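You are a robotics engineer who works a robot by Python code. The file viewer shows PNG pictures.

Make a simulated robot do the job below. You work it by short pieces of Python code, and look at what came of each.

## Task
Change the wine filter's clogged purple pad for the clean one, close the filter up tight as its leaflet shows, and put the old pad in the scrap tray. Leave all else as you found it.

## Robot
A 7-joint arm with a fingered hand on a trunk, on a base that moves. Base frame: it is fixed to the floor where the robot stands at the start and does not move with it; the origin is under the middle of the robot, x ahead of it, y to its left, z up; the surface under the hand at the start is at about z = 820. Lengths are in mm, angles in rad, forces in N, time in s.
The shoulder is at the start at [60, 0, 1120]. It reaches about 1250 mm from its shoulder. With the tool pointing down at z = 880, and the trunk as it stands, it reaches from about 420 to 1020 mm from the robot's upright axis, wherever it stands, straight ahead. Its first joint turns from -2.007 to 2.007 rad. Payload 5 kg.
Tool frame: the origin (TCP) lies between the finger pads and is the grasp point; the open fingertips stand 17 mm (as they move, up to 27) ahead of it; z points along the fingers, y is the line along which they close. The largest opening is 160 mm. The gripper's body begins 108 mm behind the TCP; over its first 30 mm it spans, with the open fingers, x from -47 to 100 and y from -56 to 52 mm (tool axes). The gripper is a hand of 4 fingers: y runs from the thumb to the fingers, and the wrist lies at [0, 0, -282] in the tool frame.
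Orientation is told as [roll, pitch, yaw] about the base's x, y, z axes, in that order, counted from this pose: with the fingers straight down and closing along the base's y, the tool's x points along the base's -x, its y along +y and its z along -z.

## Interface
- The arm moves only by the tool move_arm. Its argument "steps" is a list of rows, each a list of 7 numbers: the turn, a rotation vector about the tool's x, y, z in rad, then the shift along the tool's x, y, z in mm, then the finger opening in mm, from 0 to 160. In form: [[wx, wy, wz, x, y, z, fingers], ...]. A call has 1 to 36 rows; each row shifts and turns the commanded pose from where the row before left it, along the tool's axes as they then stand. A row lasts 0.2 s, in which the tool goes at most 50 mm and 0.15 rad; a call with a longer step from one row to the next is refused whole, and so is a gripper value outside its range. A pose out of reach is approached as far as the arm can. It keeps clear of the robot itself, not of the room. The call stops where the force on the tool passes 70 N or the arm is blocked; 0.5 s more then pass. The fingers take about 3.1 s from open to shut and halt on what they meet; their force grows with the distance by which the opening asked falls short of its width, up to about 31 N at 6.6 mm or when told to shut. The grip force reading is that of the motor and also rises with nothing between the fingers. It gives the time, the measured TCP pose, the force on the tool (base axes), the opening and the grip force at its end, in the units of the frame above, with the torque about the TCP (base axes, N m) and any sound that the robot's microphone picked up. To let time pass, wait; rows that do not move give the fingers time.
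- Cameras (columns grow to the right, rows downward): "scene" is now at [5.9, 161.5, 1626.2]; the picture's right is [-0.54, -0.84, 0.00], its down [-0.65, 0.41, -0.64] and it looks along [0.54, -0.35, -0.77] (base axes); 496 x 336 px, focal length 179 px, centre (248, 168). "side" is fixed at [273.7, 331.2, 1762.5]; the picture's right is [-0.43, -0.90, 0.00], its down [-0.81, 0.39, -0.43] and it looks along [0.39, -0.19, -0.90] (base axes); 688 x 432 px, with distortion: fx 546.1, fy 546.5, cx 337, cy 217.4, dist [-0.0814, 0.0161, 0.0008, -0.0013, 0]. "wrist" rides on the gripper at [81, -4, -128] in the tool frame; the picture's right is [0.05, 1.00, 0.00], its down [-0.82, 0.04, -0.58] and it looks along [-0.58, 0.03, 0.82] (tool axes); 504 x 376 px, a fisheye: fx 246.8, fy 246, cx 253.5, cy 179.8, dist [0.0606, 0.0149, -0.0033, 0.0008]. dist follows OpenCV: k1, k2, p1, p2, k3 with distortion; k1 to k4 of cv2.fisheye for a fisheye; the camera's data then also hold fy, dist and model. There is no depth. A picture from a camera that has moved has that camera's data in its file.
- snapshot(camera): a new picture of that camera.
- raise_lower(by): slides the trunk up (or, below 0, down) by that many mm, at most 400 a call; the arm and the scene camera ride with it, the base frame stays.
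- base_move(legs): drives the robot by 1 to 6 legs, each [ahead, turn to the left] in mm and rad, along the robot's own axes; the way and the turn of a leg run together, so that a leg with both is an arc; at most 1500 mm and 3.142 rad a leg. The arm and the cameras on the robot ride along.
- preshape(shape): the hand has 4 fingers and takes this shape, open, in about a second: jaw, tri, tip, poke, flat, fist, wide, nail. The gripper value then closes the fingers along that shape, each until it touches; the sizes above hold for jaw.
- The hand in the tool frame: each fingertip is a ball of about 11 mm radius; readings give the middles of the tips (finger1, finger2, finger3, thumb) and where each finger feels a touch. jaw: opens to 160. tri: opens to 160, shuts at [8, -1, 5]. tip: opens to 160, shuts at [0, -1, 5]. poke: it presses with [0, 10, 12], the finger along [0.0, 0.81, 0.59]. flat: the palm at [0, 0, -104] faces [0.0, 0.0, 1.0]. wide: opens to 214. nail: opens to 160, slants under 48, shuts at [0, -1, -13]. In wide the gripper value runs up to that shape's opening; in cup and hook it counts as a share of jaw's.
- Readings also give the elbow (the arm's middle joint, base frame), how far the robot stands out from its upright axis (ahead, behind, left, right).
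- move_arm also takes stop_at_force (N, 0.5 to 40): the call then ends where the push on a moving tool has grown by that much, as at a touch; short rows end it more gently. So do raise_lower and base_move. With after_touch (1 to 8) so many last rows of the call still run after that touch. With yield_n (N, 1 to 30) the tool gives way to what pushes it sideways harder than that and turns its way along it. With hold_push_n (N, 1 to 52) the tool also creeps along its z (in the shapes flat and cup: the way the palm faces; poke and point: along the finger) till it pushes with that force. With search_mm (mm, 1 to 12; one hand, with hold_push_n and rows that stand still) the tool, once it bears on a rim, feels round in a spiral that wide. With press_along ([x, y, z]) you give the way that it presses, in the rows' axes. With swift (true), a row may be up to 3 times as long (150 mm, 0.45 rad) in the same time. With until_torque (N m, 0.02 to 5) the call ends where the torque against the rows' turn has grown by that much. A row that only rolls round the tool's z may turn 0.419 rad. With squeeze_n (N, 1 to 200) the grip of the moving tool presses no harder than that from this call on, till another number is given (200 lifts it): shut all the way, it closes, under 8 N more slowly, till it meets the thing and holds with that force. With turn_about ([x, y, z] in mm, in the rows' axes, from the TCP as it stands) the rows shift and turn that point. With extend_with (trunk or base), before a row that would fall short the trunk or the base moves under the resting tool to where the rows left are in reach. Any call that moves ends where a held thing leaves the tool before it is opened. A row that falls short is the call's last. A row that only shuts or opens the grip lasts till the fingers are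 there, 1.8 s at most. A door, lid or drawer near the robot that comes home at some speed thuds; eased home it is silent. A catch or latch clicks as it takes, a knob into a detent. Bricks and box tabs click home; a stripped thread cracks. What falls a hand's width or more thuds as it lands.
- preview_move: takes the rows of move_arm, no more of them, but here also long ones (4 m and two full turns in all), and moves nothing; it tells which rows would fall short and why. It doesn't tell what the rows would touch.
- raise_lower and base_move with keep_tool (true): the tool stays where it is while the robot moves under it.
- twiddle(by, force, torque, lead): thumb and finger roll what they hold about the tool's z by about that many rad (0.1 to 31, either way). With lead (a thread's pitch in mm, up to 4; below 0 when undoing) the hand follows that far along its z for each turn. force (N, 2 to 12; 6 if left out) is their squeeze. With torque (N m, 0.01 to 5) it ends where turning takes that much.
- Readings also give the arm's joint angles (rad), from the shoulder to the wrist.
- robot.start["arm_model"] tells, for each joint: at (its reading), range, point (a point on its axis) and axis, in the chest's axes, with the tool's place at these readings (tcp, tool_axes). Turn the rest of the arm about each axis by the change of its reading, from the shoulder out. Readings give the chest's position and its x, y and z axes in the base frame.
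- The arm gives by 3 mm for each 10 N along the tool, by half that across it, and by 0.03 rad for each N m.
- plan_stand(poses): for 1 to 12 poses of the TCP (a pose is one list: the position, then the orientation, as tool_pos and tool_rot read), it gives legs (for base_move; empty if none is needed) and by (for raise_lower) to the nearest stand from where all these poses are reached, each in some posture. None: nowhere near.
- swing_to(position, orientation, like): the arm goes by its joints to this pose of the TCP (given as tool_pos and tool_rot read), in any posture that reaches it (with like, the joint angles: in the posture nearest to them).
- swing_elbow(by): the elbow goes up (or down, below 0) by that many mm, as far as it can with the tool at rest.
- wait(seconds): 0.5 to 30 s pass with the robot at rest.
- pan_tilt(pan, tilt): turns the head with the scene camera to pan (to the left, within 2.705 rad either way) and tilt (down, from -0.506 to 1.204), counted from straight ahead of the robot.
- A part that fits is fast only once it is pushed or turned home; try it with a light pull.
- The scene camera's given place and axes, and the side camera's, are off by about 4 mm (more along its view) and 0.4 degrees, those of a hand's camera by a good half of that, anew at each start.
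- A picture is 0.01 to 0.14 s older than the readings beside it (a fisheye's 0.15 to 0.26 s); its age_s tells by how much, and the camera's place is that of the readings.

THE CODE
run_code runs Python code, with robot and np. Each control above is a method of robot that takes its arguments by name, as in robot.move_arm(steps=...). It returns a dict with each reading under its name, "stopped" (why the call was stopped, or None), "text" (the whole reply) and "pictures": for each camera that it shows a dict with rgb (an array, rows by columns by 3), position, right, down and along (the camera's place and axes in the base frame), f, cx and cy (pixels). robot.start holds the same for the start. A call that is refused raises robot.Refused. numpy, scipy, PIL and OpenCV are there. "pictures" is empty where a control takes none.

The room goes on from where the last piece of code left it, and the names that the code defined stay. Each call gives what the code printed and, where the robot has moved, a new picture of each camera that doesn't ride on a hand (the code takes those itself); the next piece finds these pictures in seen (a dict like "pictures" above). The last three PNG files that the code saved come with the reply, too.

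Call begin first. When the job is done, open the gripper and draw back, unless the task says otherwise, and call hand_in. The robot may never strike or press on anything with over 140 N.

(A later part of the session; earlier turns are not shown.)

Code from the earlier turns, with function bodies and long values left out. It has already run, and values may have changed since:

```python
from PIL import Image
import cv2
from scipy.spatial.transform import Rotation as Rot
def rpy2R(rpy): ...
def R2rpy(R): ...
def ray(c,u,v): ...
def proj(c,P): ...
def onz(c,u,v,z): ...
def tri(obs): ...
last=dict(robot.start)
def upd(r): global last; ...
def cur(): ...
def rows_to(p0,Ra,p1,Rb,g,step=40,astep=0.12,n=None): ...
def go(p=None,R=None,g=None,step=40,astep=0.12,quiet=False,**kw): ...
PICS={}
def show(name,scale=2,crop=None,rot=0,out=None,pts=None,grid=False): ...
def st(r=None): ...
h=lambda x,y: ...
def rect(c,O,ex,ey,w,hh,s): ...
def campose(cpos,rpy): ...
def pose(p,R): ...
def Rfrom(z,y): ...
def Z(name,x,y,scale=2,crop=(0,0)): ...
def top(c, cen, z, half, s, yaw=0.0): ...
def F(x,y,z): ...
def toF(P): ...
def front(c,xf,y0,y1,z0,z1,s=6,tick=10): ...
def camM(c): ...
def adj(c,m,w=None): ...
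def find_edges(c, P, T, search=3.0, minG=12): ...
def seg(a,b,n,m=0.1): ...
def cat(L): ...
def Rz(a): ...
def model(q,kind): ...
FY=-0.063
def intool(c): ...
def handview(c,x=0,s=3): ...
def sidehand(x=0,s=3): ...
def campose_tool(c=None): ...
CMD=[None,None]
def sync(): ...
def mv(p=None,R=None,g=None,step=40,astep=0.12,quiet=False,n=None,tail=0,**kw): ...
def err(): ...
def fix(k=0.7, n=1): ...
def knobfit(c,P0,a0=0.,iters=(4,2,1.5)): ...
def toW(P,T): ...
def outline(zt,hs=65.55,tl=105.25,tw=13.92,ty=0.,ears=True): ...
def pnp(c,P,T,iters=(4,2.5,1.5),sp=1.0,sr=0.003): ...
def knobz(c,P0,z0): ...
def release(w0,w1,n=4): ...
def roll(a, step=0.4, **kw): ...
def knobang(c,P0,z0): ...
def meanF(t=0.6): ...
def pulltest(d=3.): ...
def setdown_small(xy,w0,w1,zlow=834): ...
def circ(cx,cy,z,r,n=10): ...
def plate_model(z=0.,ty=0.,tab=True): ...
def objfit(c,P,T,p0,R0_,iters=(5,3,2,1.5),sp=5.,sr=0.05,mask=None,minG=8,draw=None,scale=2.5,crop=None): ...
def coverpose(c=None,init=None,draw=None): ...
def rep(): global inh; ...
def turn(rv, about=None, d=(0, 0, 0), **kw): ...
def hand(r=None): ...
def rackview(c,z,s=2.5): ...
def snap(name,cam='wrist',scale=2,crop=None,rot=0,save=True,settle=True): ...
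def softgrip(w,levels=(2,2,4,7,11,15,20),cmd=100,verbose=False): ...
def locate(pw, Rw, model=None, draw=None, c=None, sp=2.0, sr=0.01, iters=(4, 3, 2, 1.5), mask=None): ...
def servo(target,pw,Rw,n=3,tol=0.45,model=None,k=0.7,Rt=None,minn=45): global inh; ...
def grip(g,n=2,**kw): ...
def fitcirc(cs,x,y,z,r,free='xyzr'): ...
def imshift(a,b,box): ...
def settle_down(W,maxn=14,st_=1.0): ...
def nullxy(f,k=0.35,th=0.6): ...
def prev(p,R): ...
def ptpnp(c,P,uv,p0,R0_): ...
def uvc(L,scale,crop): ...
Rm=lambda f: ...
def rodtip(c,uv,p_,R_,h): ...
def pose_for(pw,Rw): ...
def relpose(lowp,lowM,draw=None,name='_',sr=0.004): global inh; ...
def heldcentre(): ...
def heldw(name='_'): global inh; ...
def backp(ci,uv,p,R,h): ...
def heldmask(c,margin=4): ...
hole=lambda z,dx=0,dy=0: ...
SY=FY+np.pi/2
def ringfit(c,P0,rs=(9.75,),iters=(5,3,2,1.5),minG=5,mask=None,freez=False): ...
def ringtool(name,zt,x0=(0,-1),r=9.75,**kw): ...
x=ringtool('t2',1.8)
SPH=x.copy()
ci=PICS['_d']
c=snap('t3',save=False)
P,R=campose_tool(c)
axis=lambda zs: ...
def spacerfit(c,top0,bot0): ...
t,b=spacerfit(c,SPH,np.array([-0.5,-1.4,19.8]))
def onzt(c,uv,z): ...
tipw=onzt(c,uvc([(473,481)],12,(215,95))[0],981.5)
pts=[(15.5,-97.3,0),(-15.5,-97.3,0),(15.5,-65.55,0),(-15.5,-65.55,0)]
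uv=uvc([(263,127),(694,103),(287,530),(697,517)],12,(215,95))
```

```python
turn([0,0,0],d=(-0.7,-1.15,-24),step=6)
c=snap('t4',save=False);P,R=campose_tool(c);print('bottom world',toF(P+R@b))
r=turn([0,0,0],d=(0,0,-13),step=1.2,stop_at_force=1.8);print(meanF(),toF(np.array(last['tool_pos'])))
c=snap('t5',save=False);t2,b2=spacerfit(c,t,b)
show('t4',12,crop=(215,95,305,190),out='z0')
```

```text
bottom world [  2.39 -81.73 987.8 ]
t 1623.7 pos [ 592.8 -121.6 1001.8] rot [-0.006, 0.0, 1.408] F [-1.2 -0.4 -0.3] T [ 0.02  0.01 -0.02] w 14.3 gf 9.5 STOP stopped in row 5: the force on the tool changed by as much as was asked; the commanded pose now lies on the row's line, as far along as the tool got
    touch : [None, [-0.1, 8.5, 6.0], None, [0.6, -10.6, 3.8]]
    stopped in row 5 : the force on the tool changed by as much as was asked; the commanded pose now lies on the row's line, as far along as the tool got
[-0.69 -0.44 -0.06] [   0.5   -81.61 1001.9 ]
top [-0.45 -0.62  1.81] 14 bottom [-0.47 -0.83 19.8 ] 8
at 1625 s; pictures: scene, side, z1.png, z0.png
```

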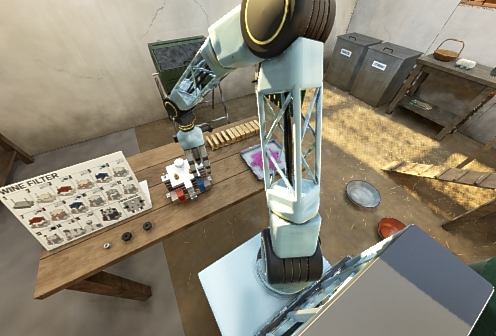

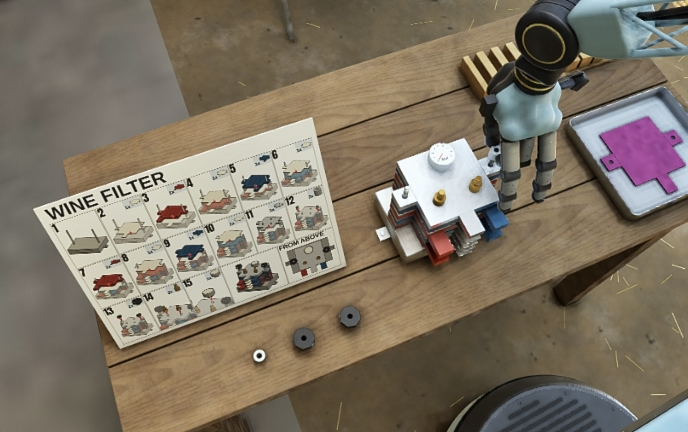

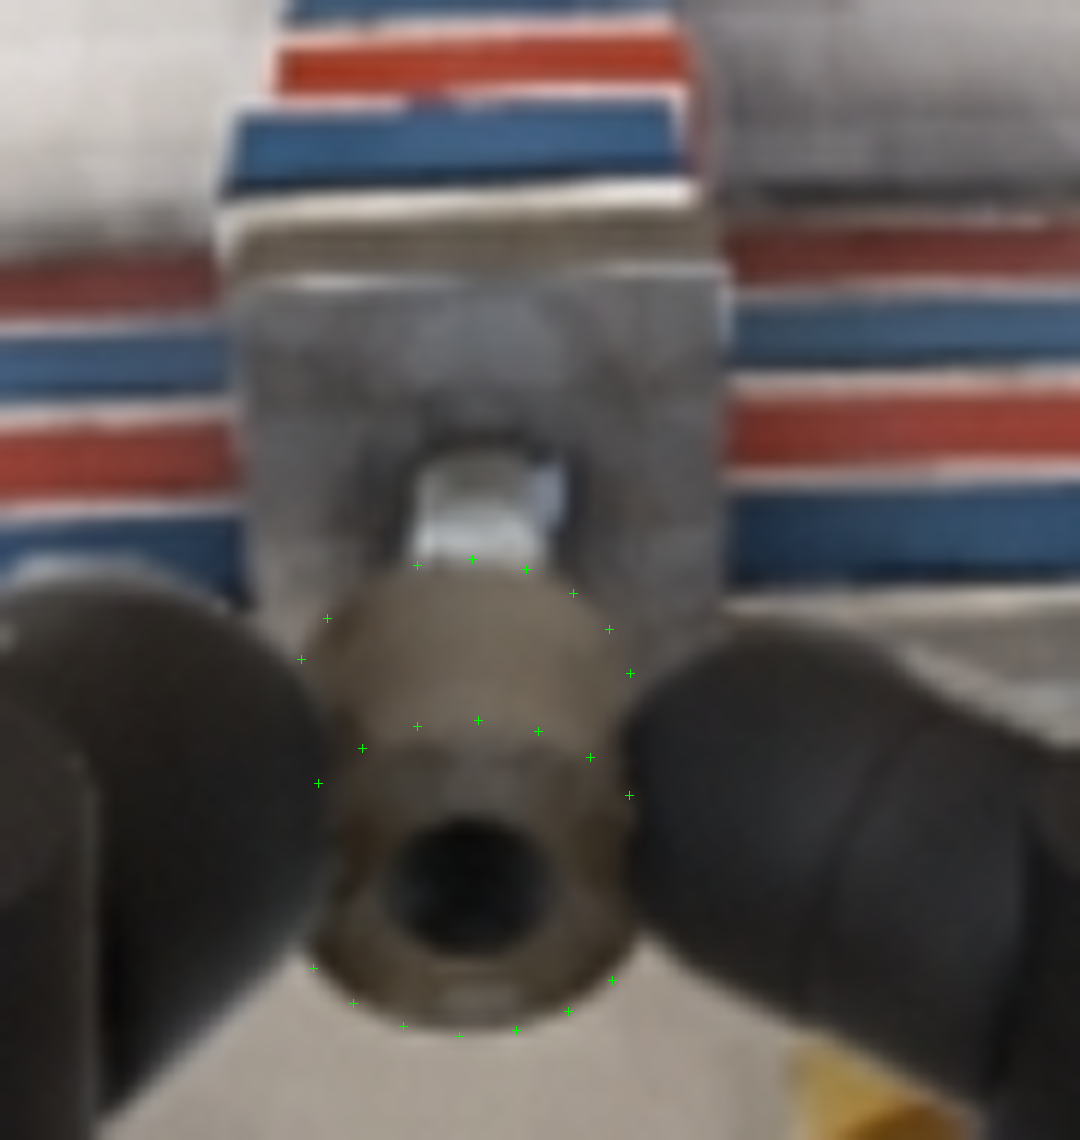

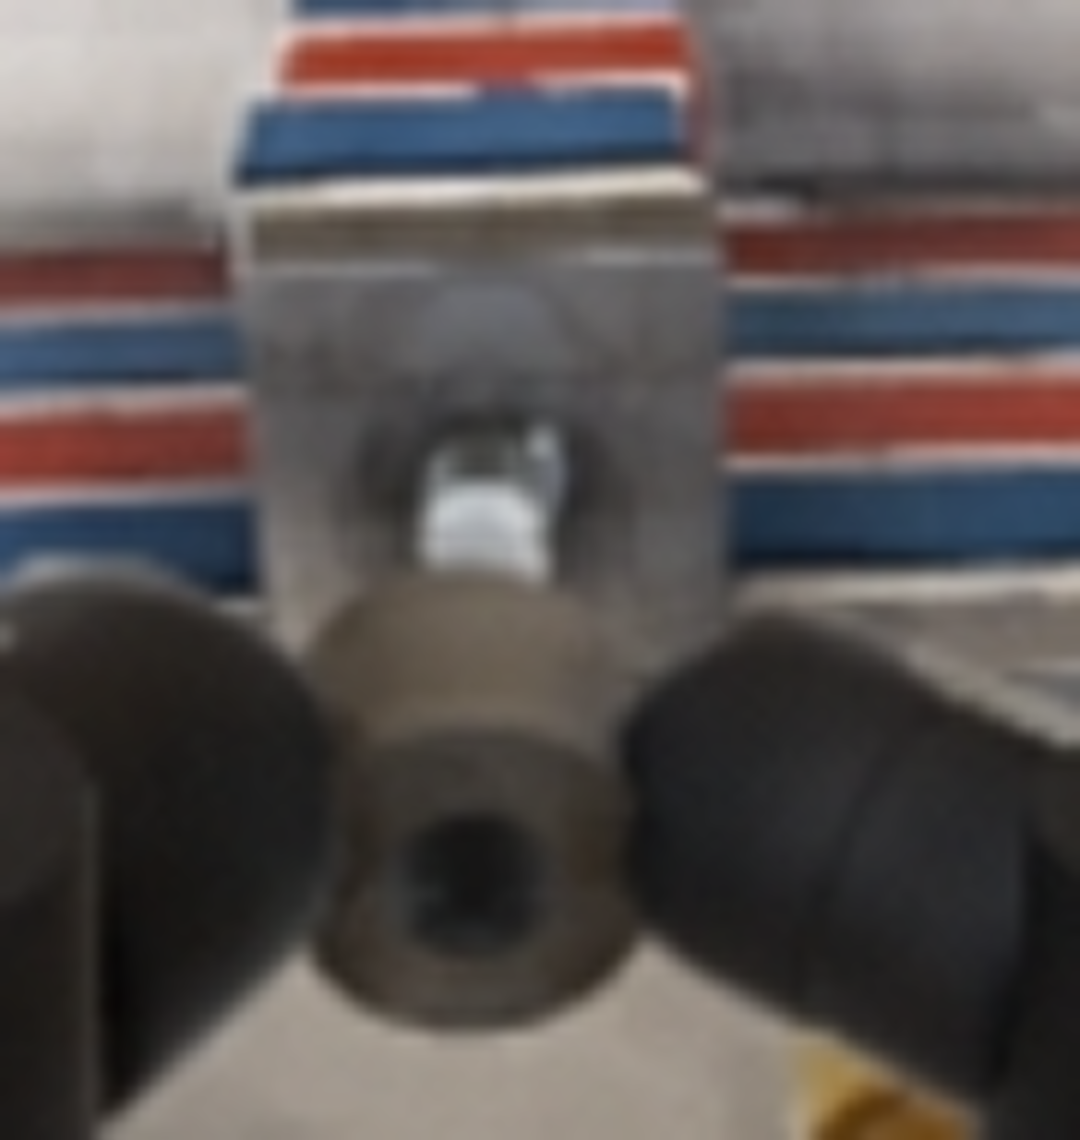

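```python
def slide_down(zend,stepmm=3,fmax=2.0,k=0.45,maxn=16,f0=0.):
    for i in range(maxn):
        f=meanF(0.5);z=CMD[0][2];print('  ',f,last['tool_pos'],'T',last['wrist_torque'],'w',last['gripper_width'])
        if f[2]-f0>fmax: print('  bears');return False
        if z<=zend+0.05: return True
        dn=nullxy(f,k=k,th=0.45)
        mv(CMD[0]+dn+[0,0,-min(stepmm,z-zend)],step=1.5,quiet=True,tail=1)
    return True
slide_down(994,2)
c=snap('t5',save=False);t2,b2=spacerfit(c,t,b)
```

```text
[-1.   -0.5   0.07] [592.8, -121.6, 1001.9] T [0.01, 0.01, 0.01] w 14.3
   [ 0.14 -0.75 -0.5 ] [592.0, -122.4, 1001.7] T [0.01, -0.03, 0.02] w 14.3
   [ 0.12 -0.5  -0.42] [591.5, -122.3, 998.6] T [-0.02, -0.01, 0.01] w 14.3
   [-0.15  0.03 -0.46] [591.0, -123.3, 998.3] T [0.03, -0.02, 0.01] w 14.3
   [-0.08  0.25 -0.01] [592.2, -123.0, 995.4] T [0.0, 0.02, 0.02] w 14.3
   [-0.02  0.09 -0.09] [592.3, -123.0, 995.4] T [0.02, 0.03, 0.01] w 14.3
top [-0.72 -0.48  1.81] 12 bottom [-0.6  -1.07 19.8 ] 9
at 1632 s; pictures: scene, side, z1.png
```

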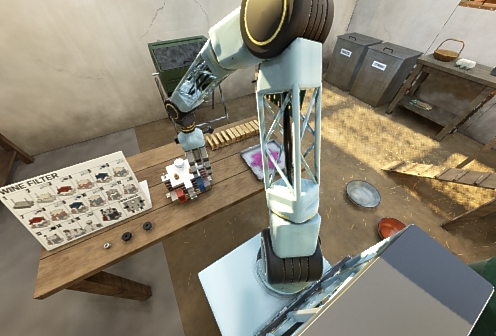

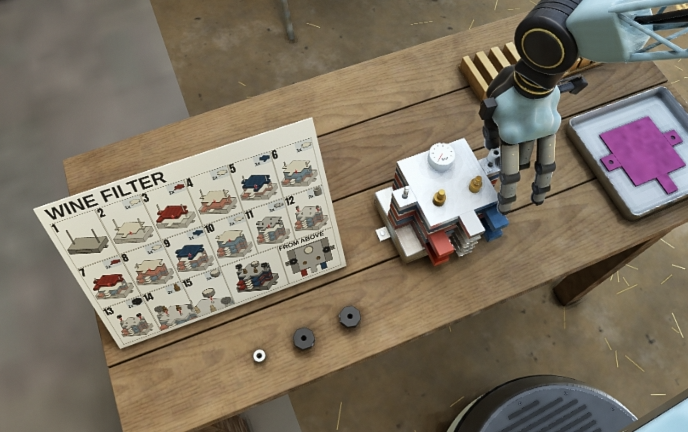

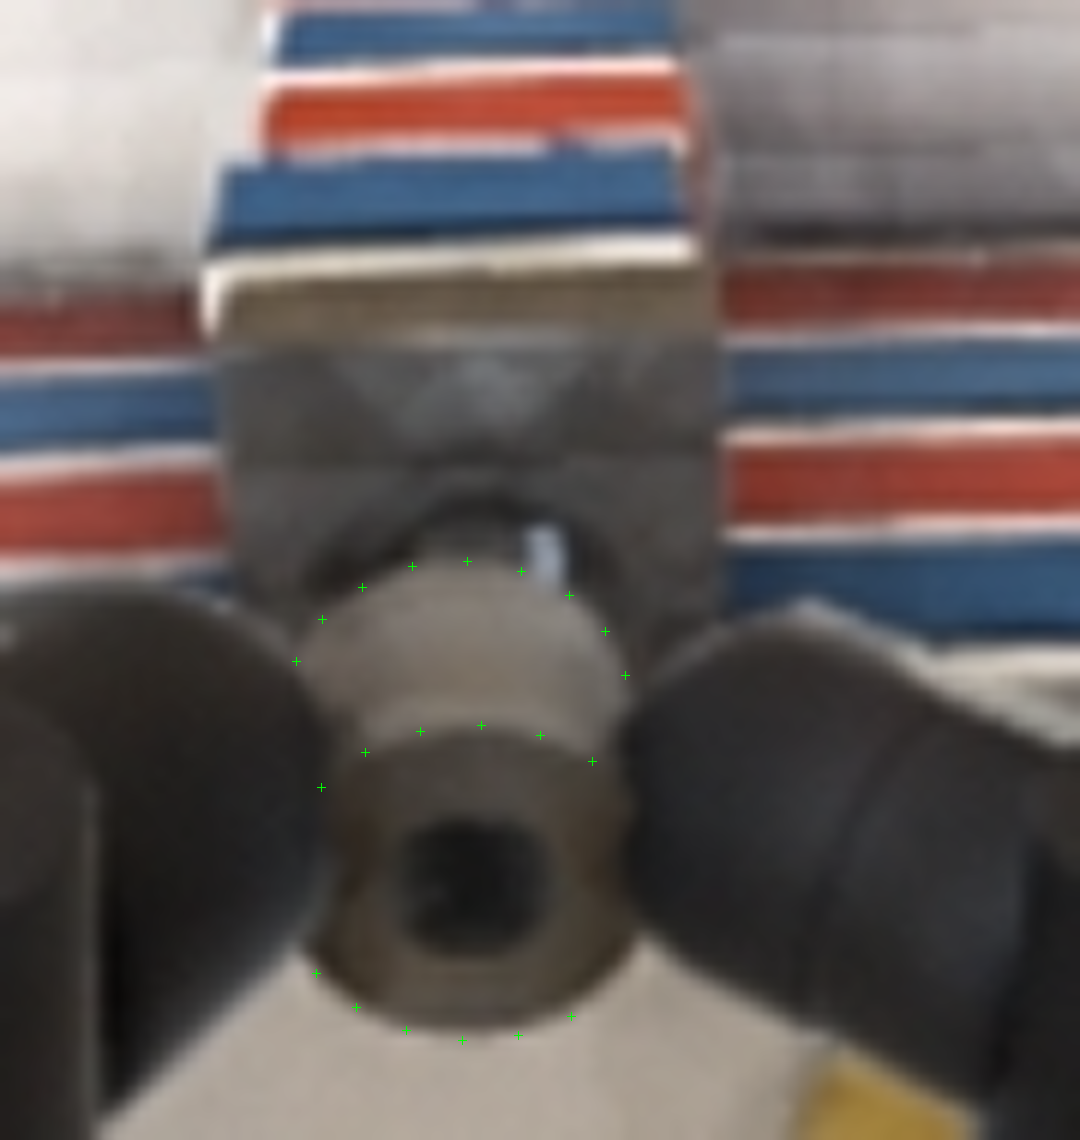

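```python
ok=slide_down(975,4)
if ok: slide_down(969,1.0,fmax=1.2)
c=snap('t6',scale=6,crop=(180,70,340,230))
hand()
```

```text
[ 0.01 -0.33  0.02] [592.3, -123.0, 995.4] T [-0.02, 0.01, -0.02] w 14.3
   [ 0.05  0.08 -0.31] [591.8, -124.1, 989.9] T [-0.01, 0.01, 0.04] w 14.3
   [-0.21 -0.23 -0.35] [591.9, -123.8, 986.9] T [0.01, 0.0, -0.01] w 14.3
   [ 0.33 -0.13 -0.18] [591.2, -124.5, 983.7] T [0.01, 0.04, -0.01] w 14.3
   [-0.28  0.45 -0.73] [591.3, -123.5, 979.2] T [-0.02, 0.01, 0.01] w 14.3
   [-0.09  0.07  0.  ] [592.5, -122.7, 975.3] T [0.0, 0.01, 0.02] w 14.3
   [-0.33  0.06 -0.5 ] [592.5, -122.7, 975.3] T [0.03, 0.03, 0.0] w 14.3
   [-0.3  -0.29  0.5 ] [591.3, -122.7, 975.2] T [-0.01, 0.0, 0.0] w 14.3
   [-0.19 -0.49  1.91] [591.3, -122.8, 974.7] T [0.03, 0.01, -0.01] w 14.3
  bears
1642.4 z 974.7 w 14.3 gf 10.0 F [-0.3, -0.1, 2.5] T [0.0, 0.0, 0.02] tips [[94.5, 4.5], [17.0, 5.8], [95.2, 3.8], [-19.6, 3.9]] touch [None, [9.1, 6.2], None, [-11.0, 4.2]]
at 1642 s; pictures: scene, side, t6.png
```

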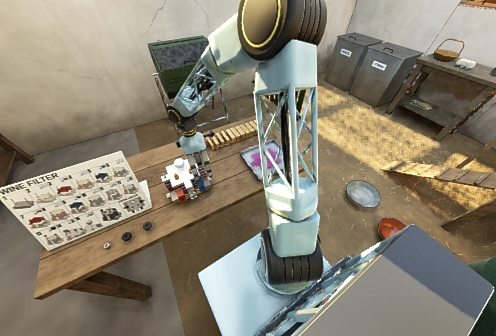

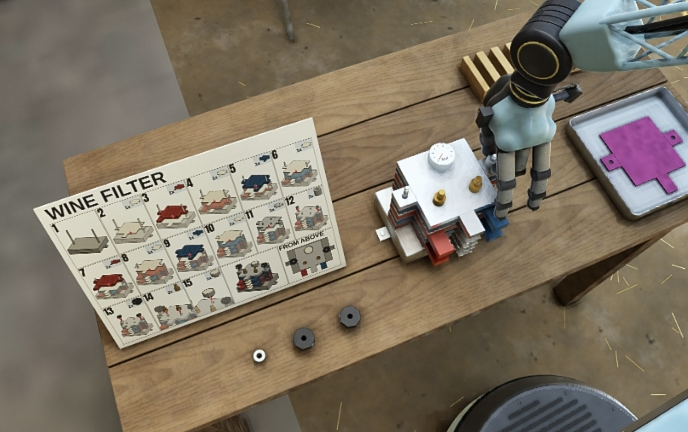

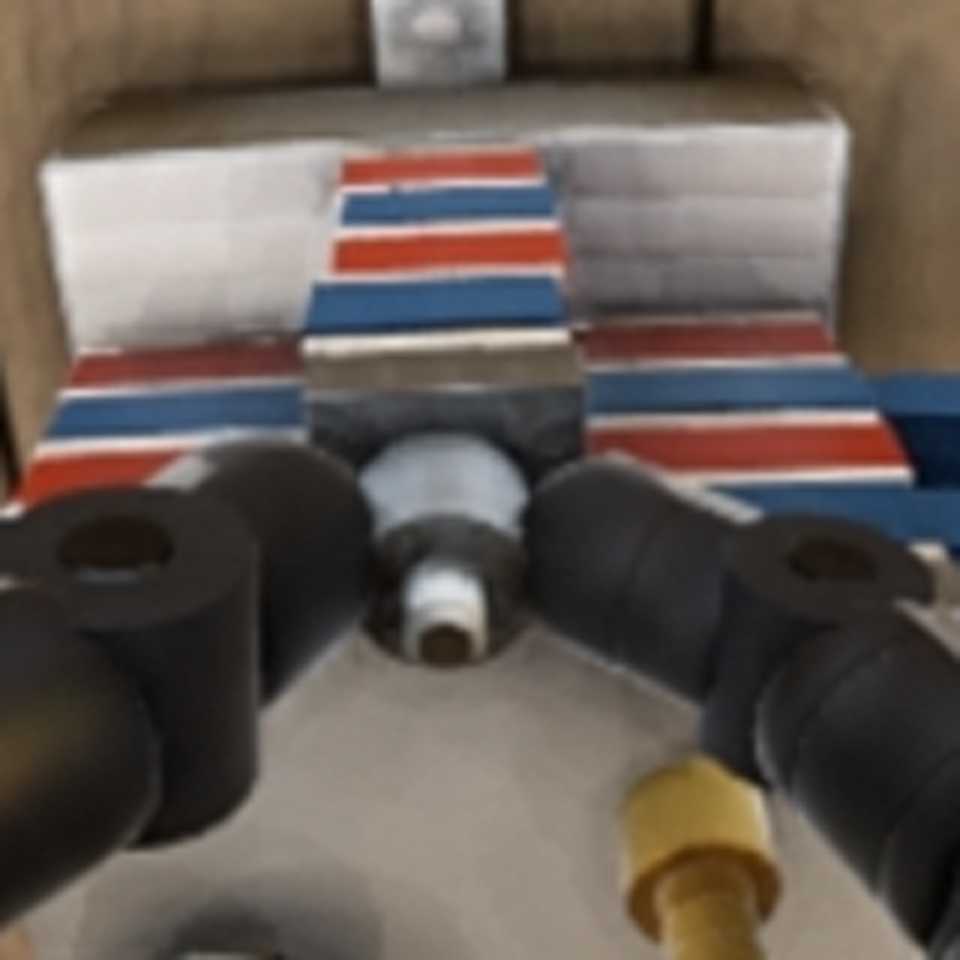

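```python
release(16,38);
c=snap('t7',scale=6,crop=(180,70,340,230));hand()
ci=intool(c)
t3,c1,n1,p1=ringfit(ci,[-0.6,-0.6,1.8],iters=(3,2,1.5),minG=3,mask=lambda Q:np.abs(Q[:,0])<9.2)
print(t3,n1)
P,R=CMD
mv(P+[0,0,35],step=5,quiet=True,tail=1,stop_at_force=3)
c=snap('t8',save=False)
p_,R_,pt,Rt_,qq=locate(F(0,0.8,952),Rz(FY),c=c,draw='fit');print(toF(p_),Rot.from_matrix(Rz(-FY)@R_).as_rotvec()*1e3,qq)
```

```text
1645.1 z 973.6 w 38.0 gf 0.0 F [-0.7, -0.4, -0.3] T [-0.02, -0.01, -0.03] tips [[124.8, -13.9], [28.5, 6.1], [124.2, -14.8], [-30.9, 4.9]] touch []
[-1.29 -0.59  1.81] 17
[ -0.03   0.09 952.96] [ 0.86  2.47 -2.36] (51, 0.21)
at 1647 s; pictures: scene, side, t7.png, fit.png
```

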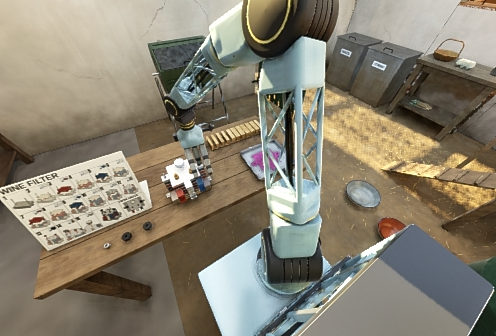

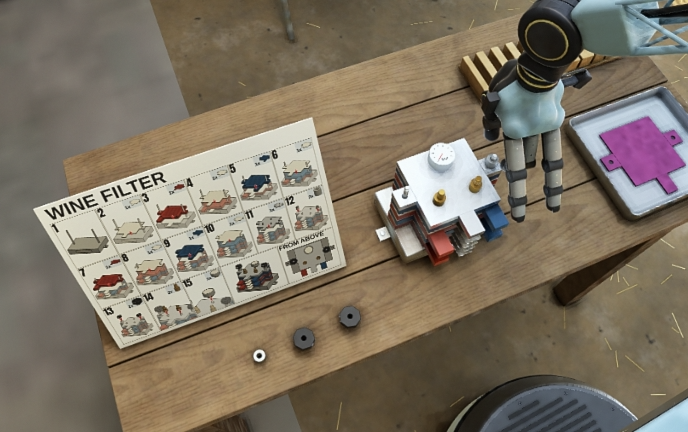

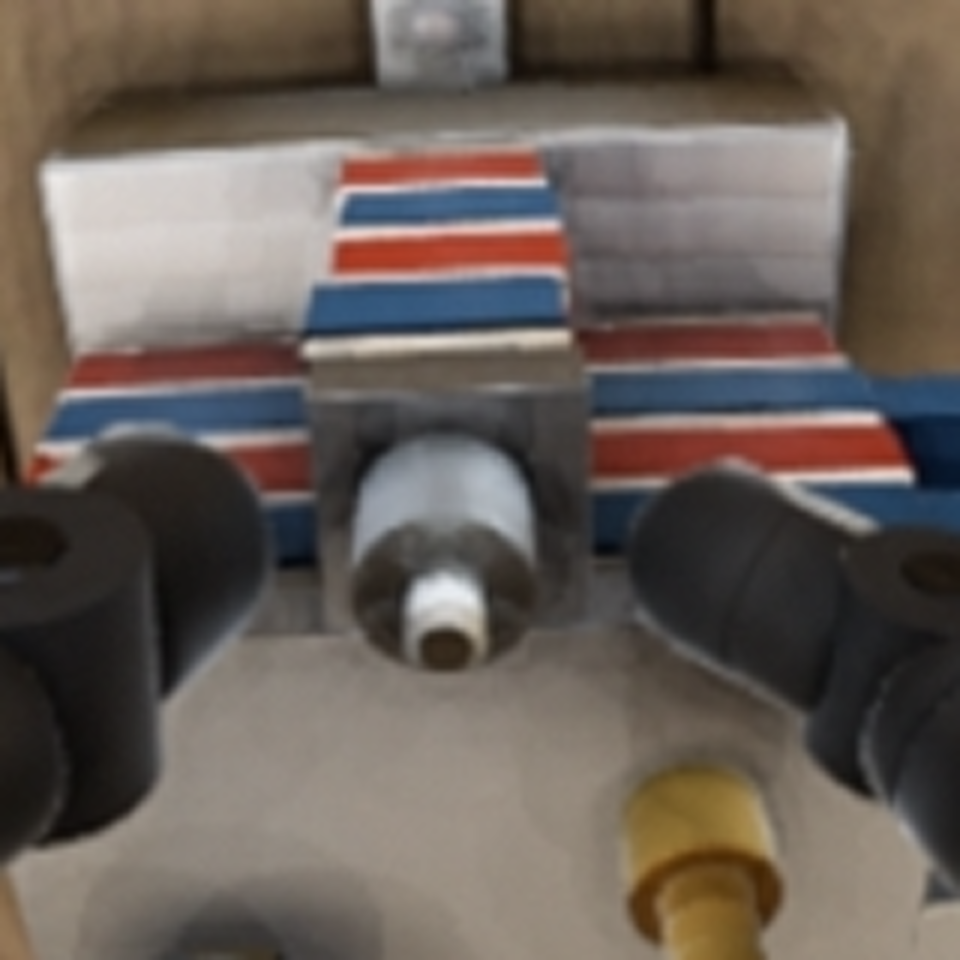

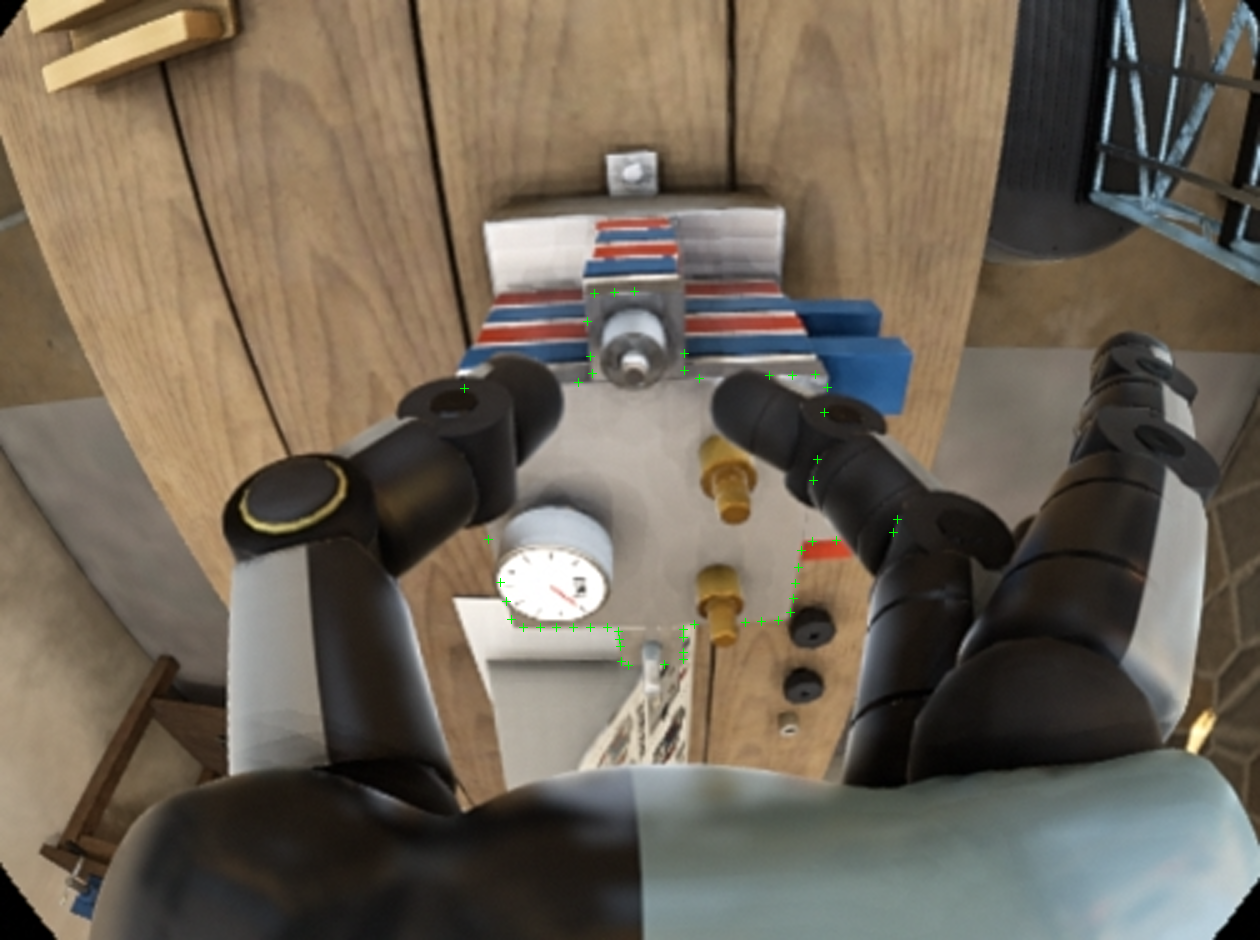

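```python
for k in ('s0','s1','s2','s3','s4','s5','s6','s7'):
    print(k,toF(campose_tool(PICS[k])[0]))
show('s5',6,crop=(180,70,340,230))
P,R=CMD
mv([P[0],P[1],1075],step=20,quiet=True)
mv([510,60,1075],[0,0,SY],quiet=True)
mv([492.5,365.4,1075],quiet=True)
mv([492.5,365.4,865],step=25,tail=1)
c=snap('t0',save=False)
x,cost,n,pts=ringfit(c,[491.5,364.5,837.3]);P,R=campose_tool(c)
xt=R.T@(x-P);print(x,cost,n,'in tool',xt)
show('t0',10,crop=(200,95,310,195),pts=pts)
```

```text
s0 [   0.15   83.39 1041.33]
s1 [ -0.8   81.98 971.46]
s2 [ -0.96  81.99 971.87]
s3 [   1.71   82.08 1017.9 ]
s4 [  -0.48  -81.95 1049.28]
s5 [ -0.53 -81.16 970.65]
s6 [ -0.74 -80.97 971.35]
s7 [   0.54  -81.69 1015.  ]
t 1654.5 pos [490.7 364.3 867.8] rot [0.003, 0.001, 1.511] F [-0.2  0.5  0.2] T [-0.01  0.   -0.01] w 38.1 gf 0.1  
[492.81 364.96 837.3 ] 0.30517666416736927 20 in tool [ 1.02 -1.19 28.72]
at 1655 s; pictures: scene, side, s5.png, t0.png
```

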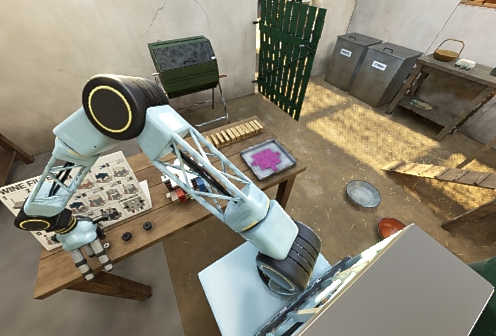

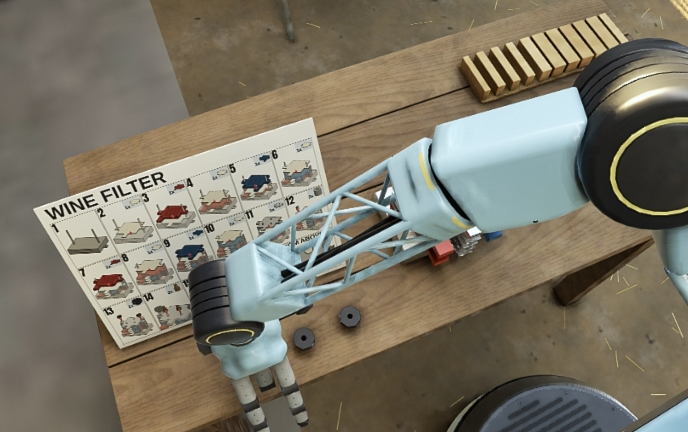

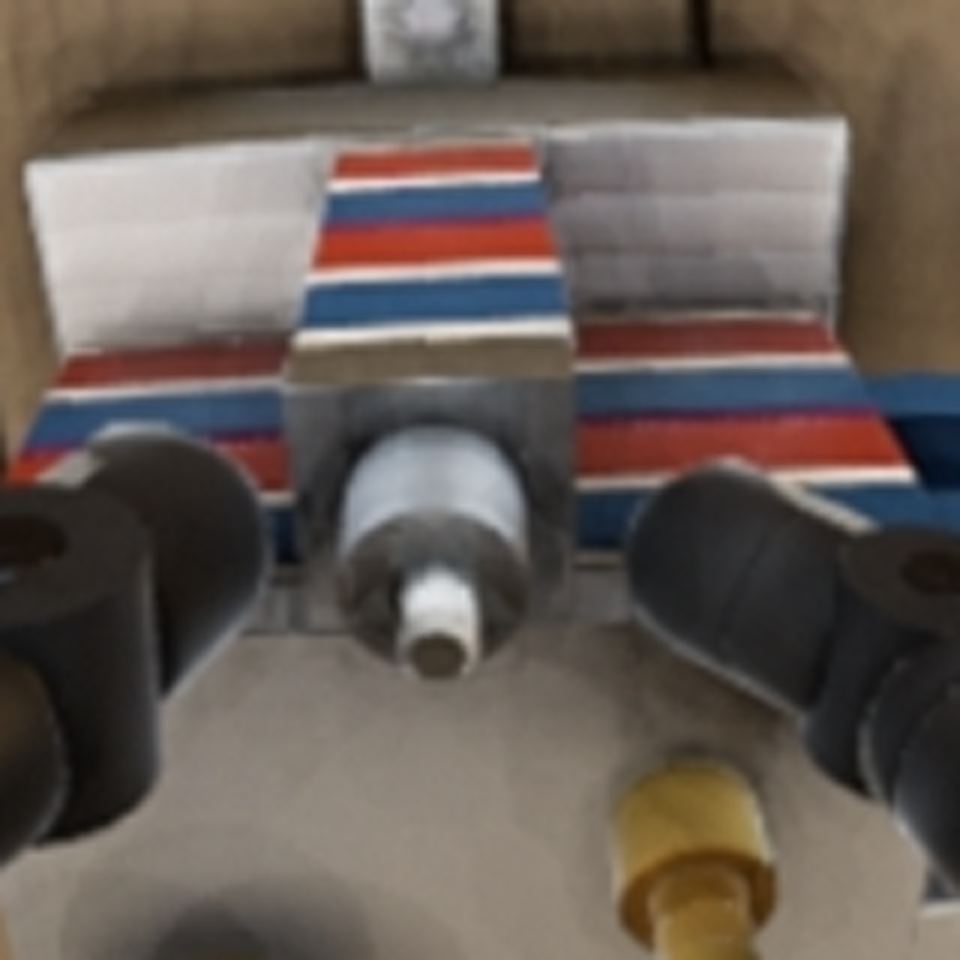

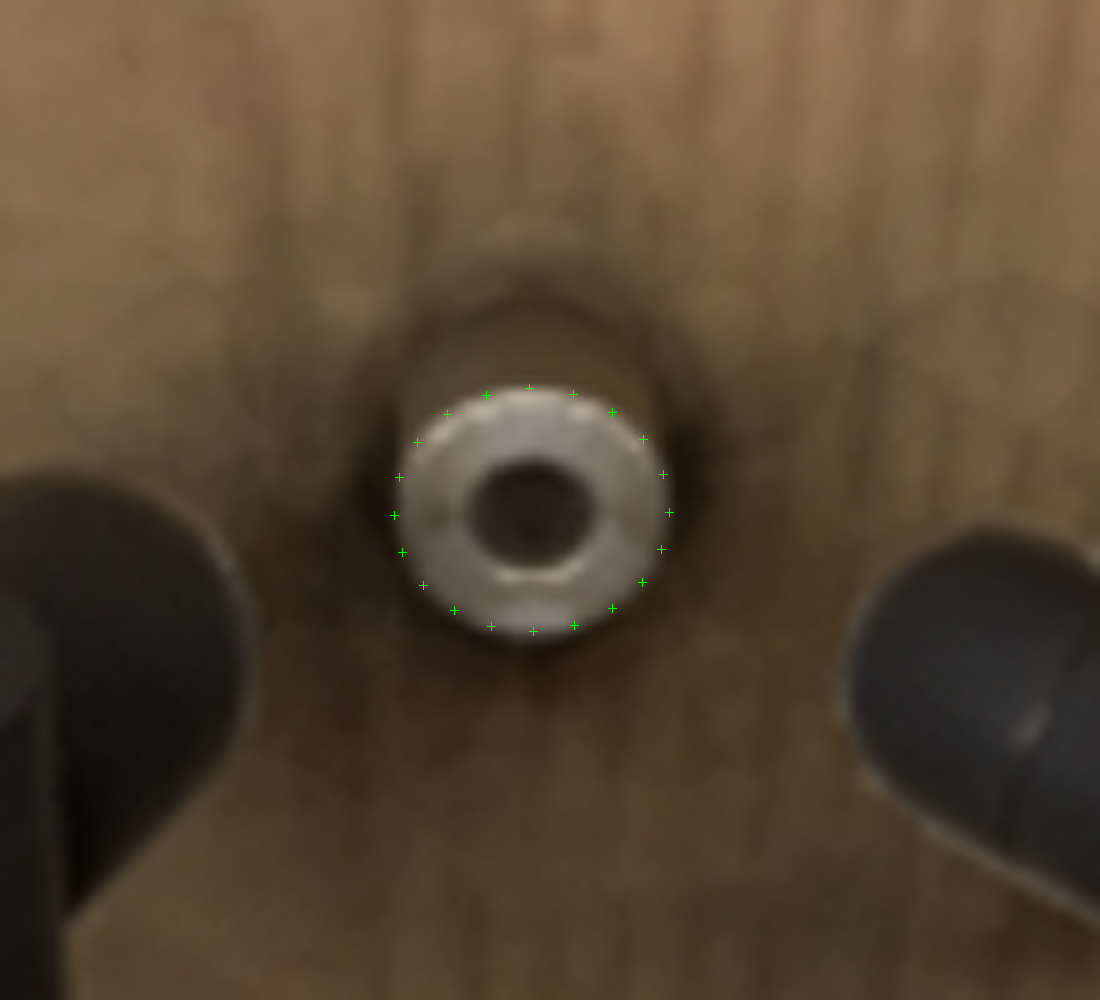

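```python
a=PICS['s5']['rgb'][70:230,180:340];b_=PICS['t7']['rgb'][70:230,180:340]
im=np.concatenate([cv2.resize(np.ascontiguousarray(x[15:125,40:110]),None,fx=10,fy=10,interpolation=cv2.INTER_CUBIC) for x in (a,b_)],1)
Image.fromarray(im).save('cmp.png')
for k in ('s5','t7'):
    c=PICS[k];P,R=campose_tool(c);print(k,toF(P),np.round(R2rpy(R),4),toF(np.array(c['position'])))
```

```text
s5 [ -0.53 -81.16 970.65] [-0.    0.    1.41] [  -3.76 -163.5  1097.69]
t7 [  0.07 -82.74 974.44] [-0.01  0.    1.41] [  -3.55 -165.18 1101.39]
at 1655 s; pictures: cmp.png
```

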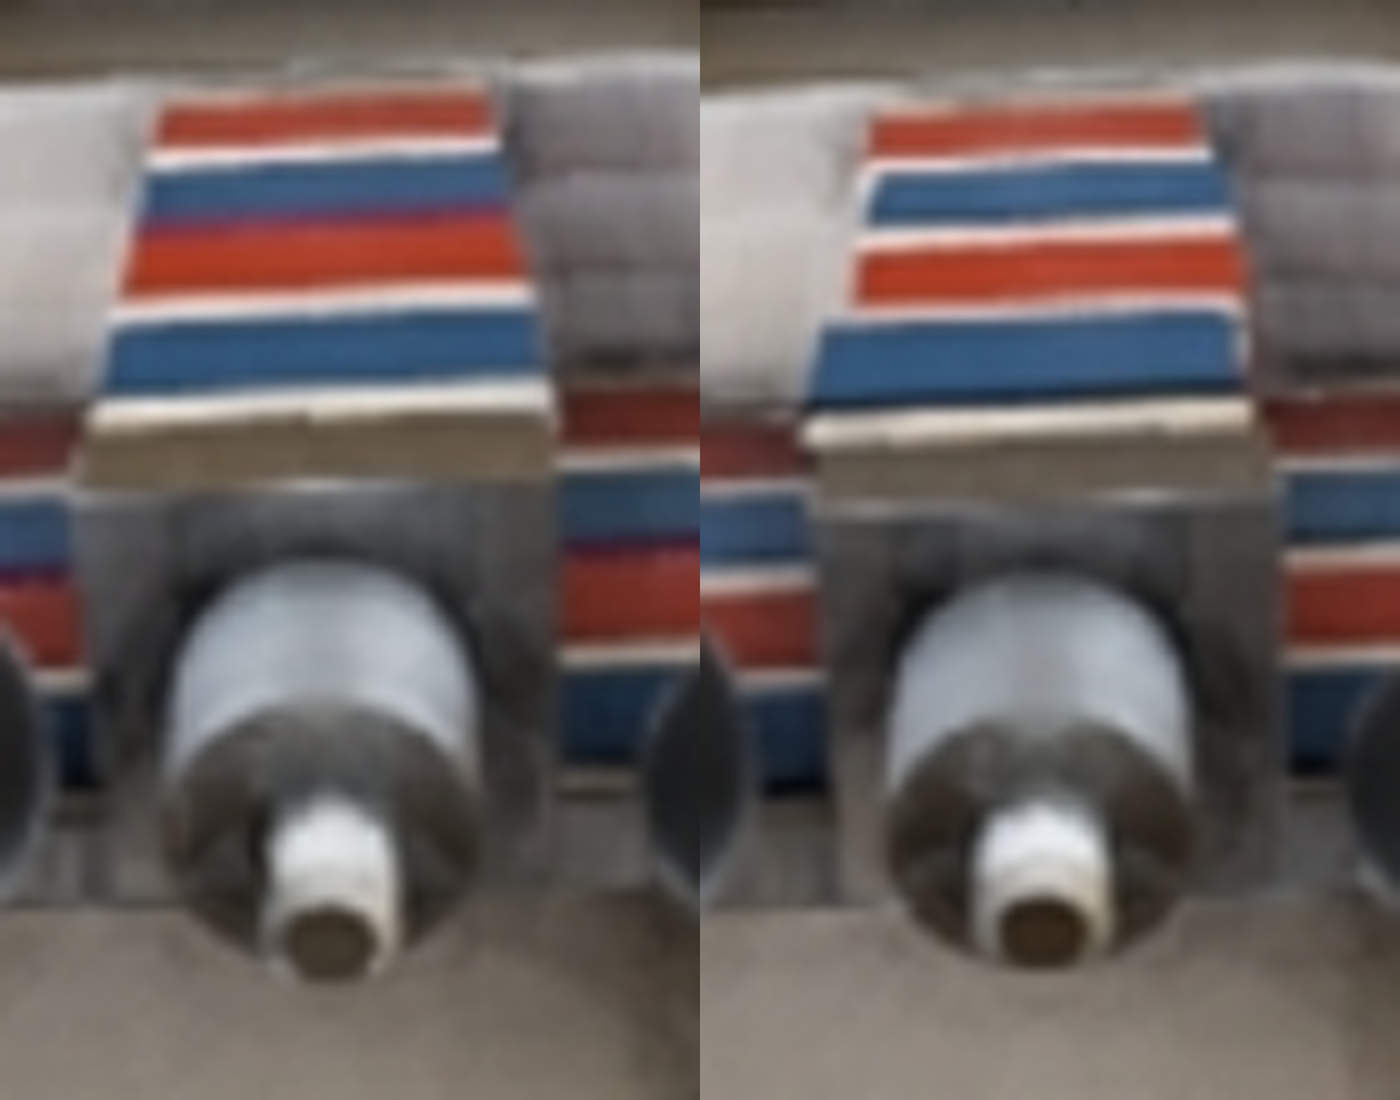

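```python
P,R=CMD
mv(P+R@np.array([0.6,-0.2,21]),step=6,quiet=True,tail=1)
P,R=CMD
r=mv(P+[0,0,-9],step=1,stop_at_force=2.5);print(meanF())
x=ringtool('t1',1.5)
P,R=CMD
mv(P+R@np.array([np.clip(x[0],-2,2),np.clip(x[1]+0.8,-2,2),-0.4]),quiet=True,tail=1)
grip(28,2)
for sq in (2,2,4,7,10):
    r=grip(12,3,squeeze_n=sq)
hand()
P,R=CMD
mv(P+[0,0,25],step=5,quiet=True,tail=1);hand()
c=snap('t2',save=False);t,b=spacerfit(c,np.array([-0.3,-0.5,1.8]),np.array([-0.5,-1,19.8]))
```

```text
t 1658.5 pos [491.9 365.3 839.1] rot [0.001, 0.001, 1.513] F [ 0.6 -0.5  0.7] T [ 0.02 -0.05  0.01] w 38.5 gf 0.1 STOP stopped in row 9: the force on the tool changed by as much as was asked; the commanded pose now lies on the row's line, as far along as the tool got
    touch : [None, None, None, [-1.0, -35.8, 19.2]]
    stopped in row 9 : the force on the tool changed by as much as was asked; the commanded pose now lies on the row's line, as far along as the tool got
[-0.14 -0.3   1.41]
ring in tool [ 1.14 -1.14  1.5 ] 0.28 20
1666.8 z 839.5 w 15.7 gf 9.6 F [-0.3, -0.1, 0.3] T [-0.01, 0.0, -0.02] tips [[95.0, 5.4], [17.4, 6.0], [95.3, 3.7], [-18.5, 4.3]] touch [None, [9.8, 5.0], None, [-8.8, 4.4]]
1668.2 z 864.3 w 15.7 gf 10.3 F [0.7, 0.1, -0.1] T [-0.02, -0.01, -0.03] tips [[95.0, 5.4], [17.4, 6.0], [95.3, 5.1], [-18.5, 4.3]] touch [None, [8.8, 4.7], None, [-7.9, 4.1]]
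top [-1.08  0.25  1.8 ] 12 bottom [-1.34 -0.17 19.8 ] 7
at 1669 s; pictures: scene, side, t1.png, z1.png
```

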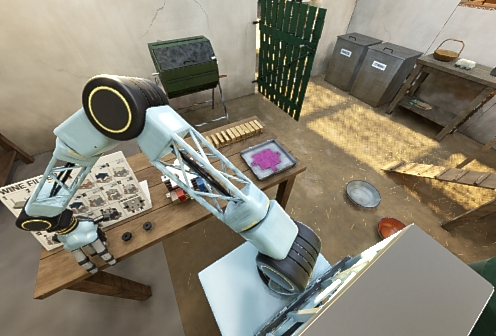

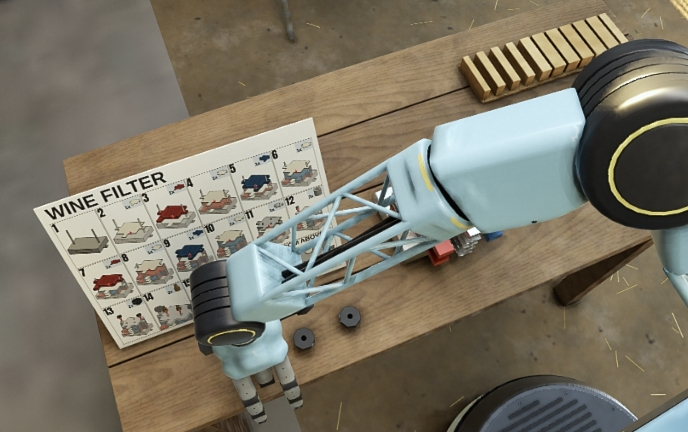

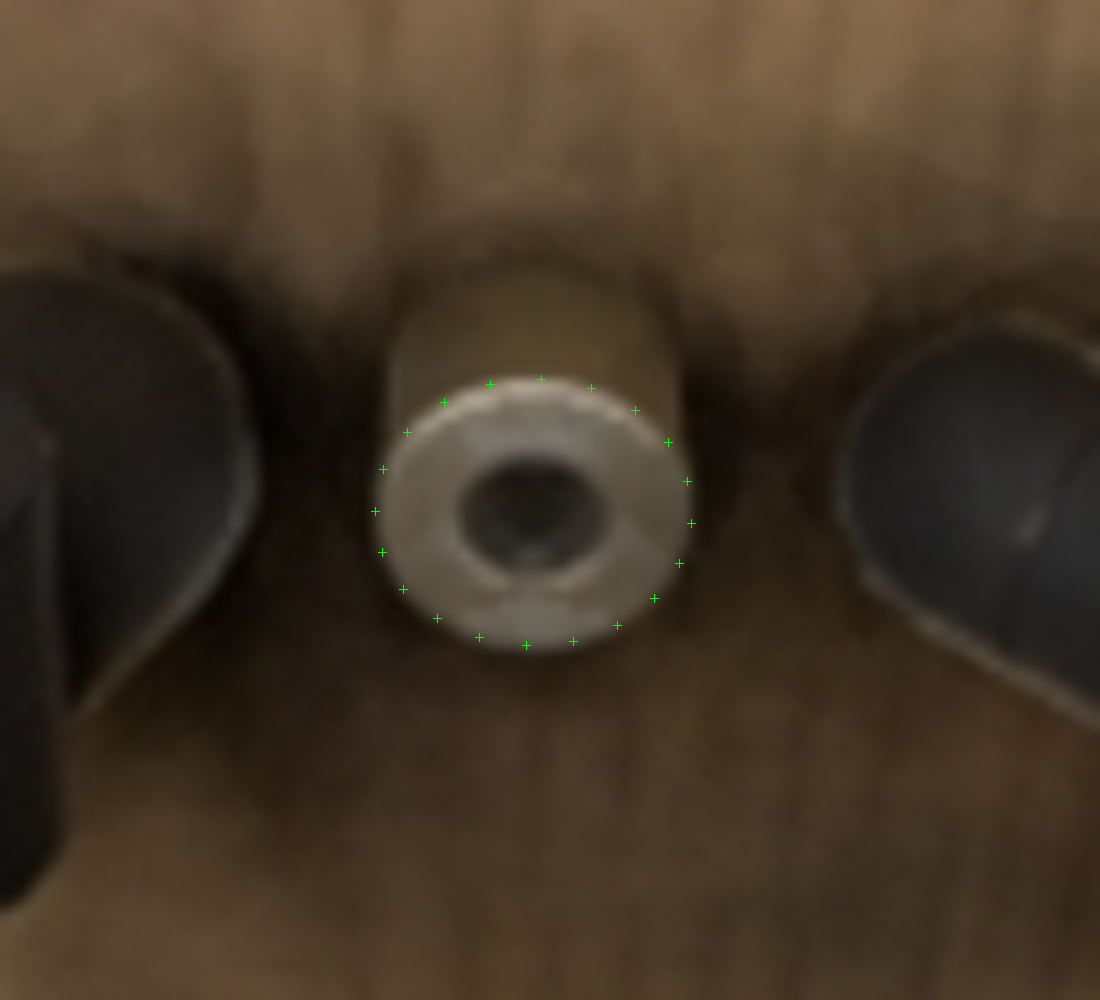

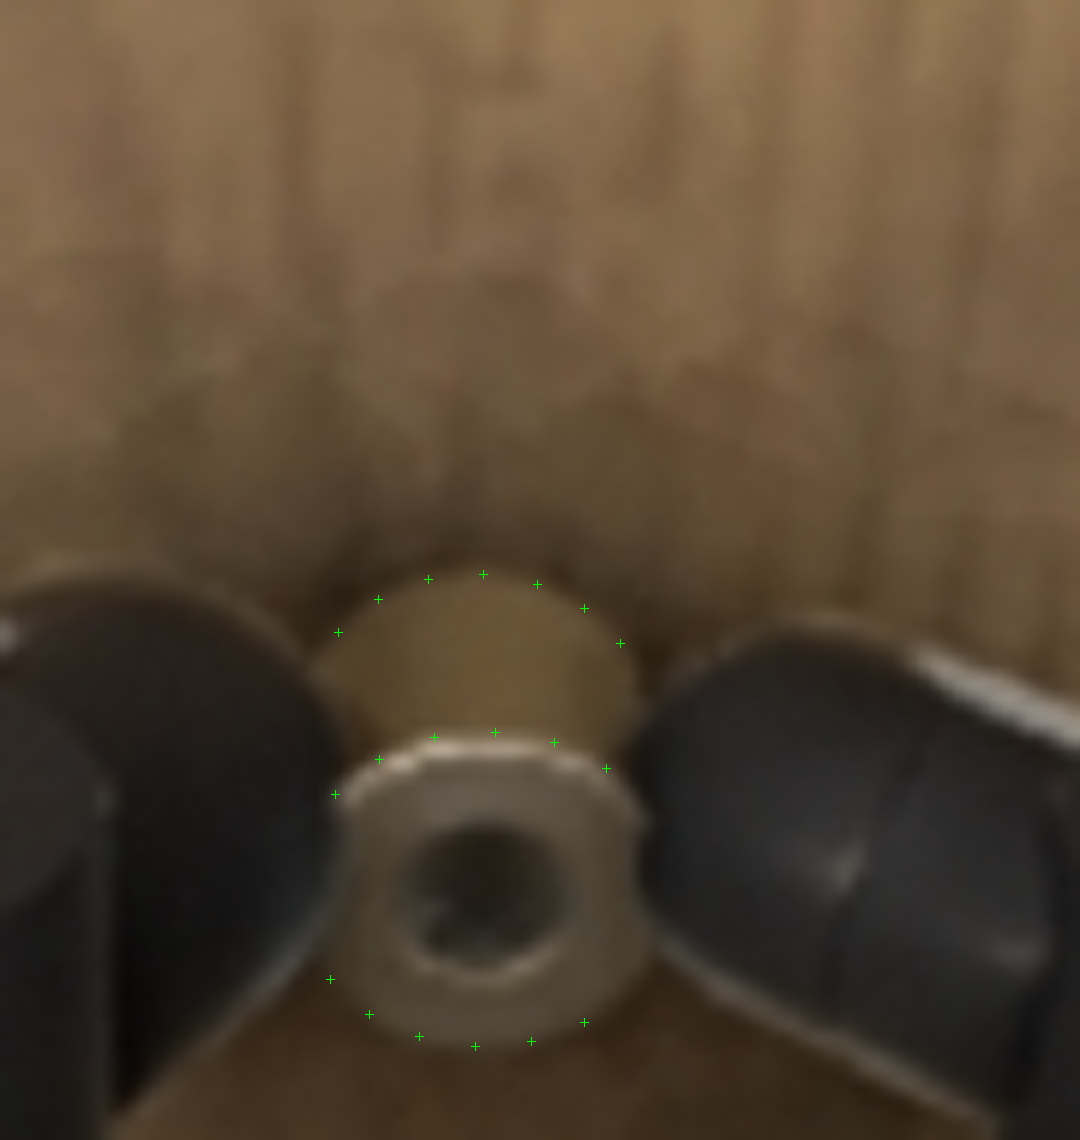

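```python
mv([492,365,1075],step=25,quiet=True)
mv([510,60,1075],quiet=True)
R=rpy2R([0,0,SY])
mv(F(0,81.6,1075)-R@np.array([b[0],b[1],0]),R,quiet=True)
P,R=CMD
mv([P[0],P[1],1030],step=12,tail=1);print(last['joint angles'])
c=snap('t3',save=False);P,R=campose_tool(c)
t,b=spacerfit(c,t,b)
p_,R_,pt,Rt_,qq=locate(F(0,0.8,952),Rz(FY),c=c,draw='fit');print(toF(p_),Rot.from_matrix(Rz(-FY)@R_).as_rotvec()*1e3,qq)
show('t3',12,crop=(215,95,305,190),out='z0',pts=np.array([F(0,81.6,982),F(0,81.6,952)]))
```

```text
t 1675.0 pos [ 602.8   39.6 1028.6] rot [0.005, 0.002, 1.512] F [-0.3  0.4 -0.2] T [ 0.02 -0.01  0.  ] w 15.6 gf 10.1  
    touch : [None, [-0.5, 8.1, 4.6], None, [0.4, -8.4, 4.1]]
[0.243, 0.496, 0.768, 1.859, -0.415, 0.958, -2.375]
top [-1.39 -0.03  1.81] 12 bottom [-1.24  0.02 19.8 ] 9
[ -0.71   1.03 952.7 ] [ 1.38 -0.72 -1.41] (44, 0.13)
at 1676 s; pictures: scene, side, z1.png, fit.png, z0.png
```

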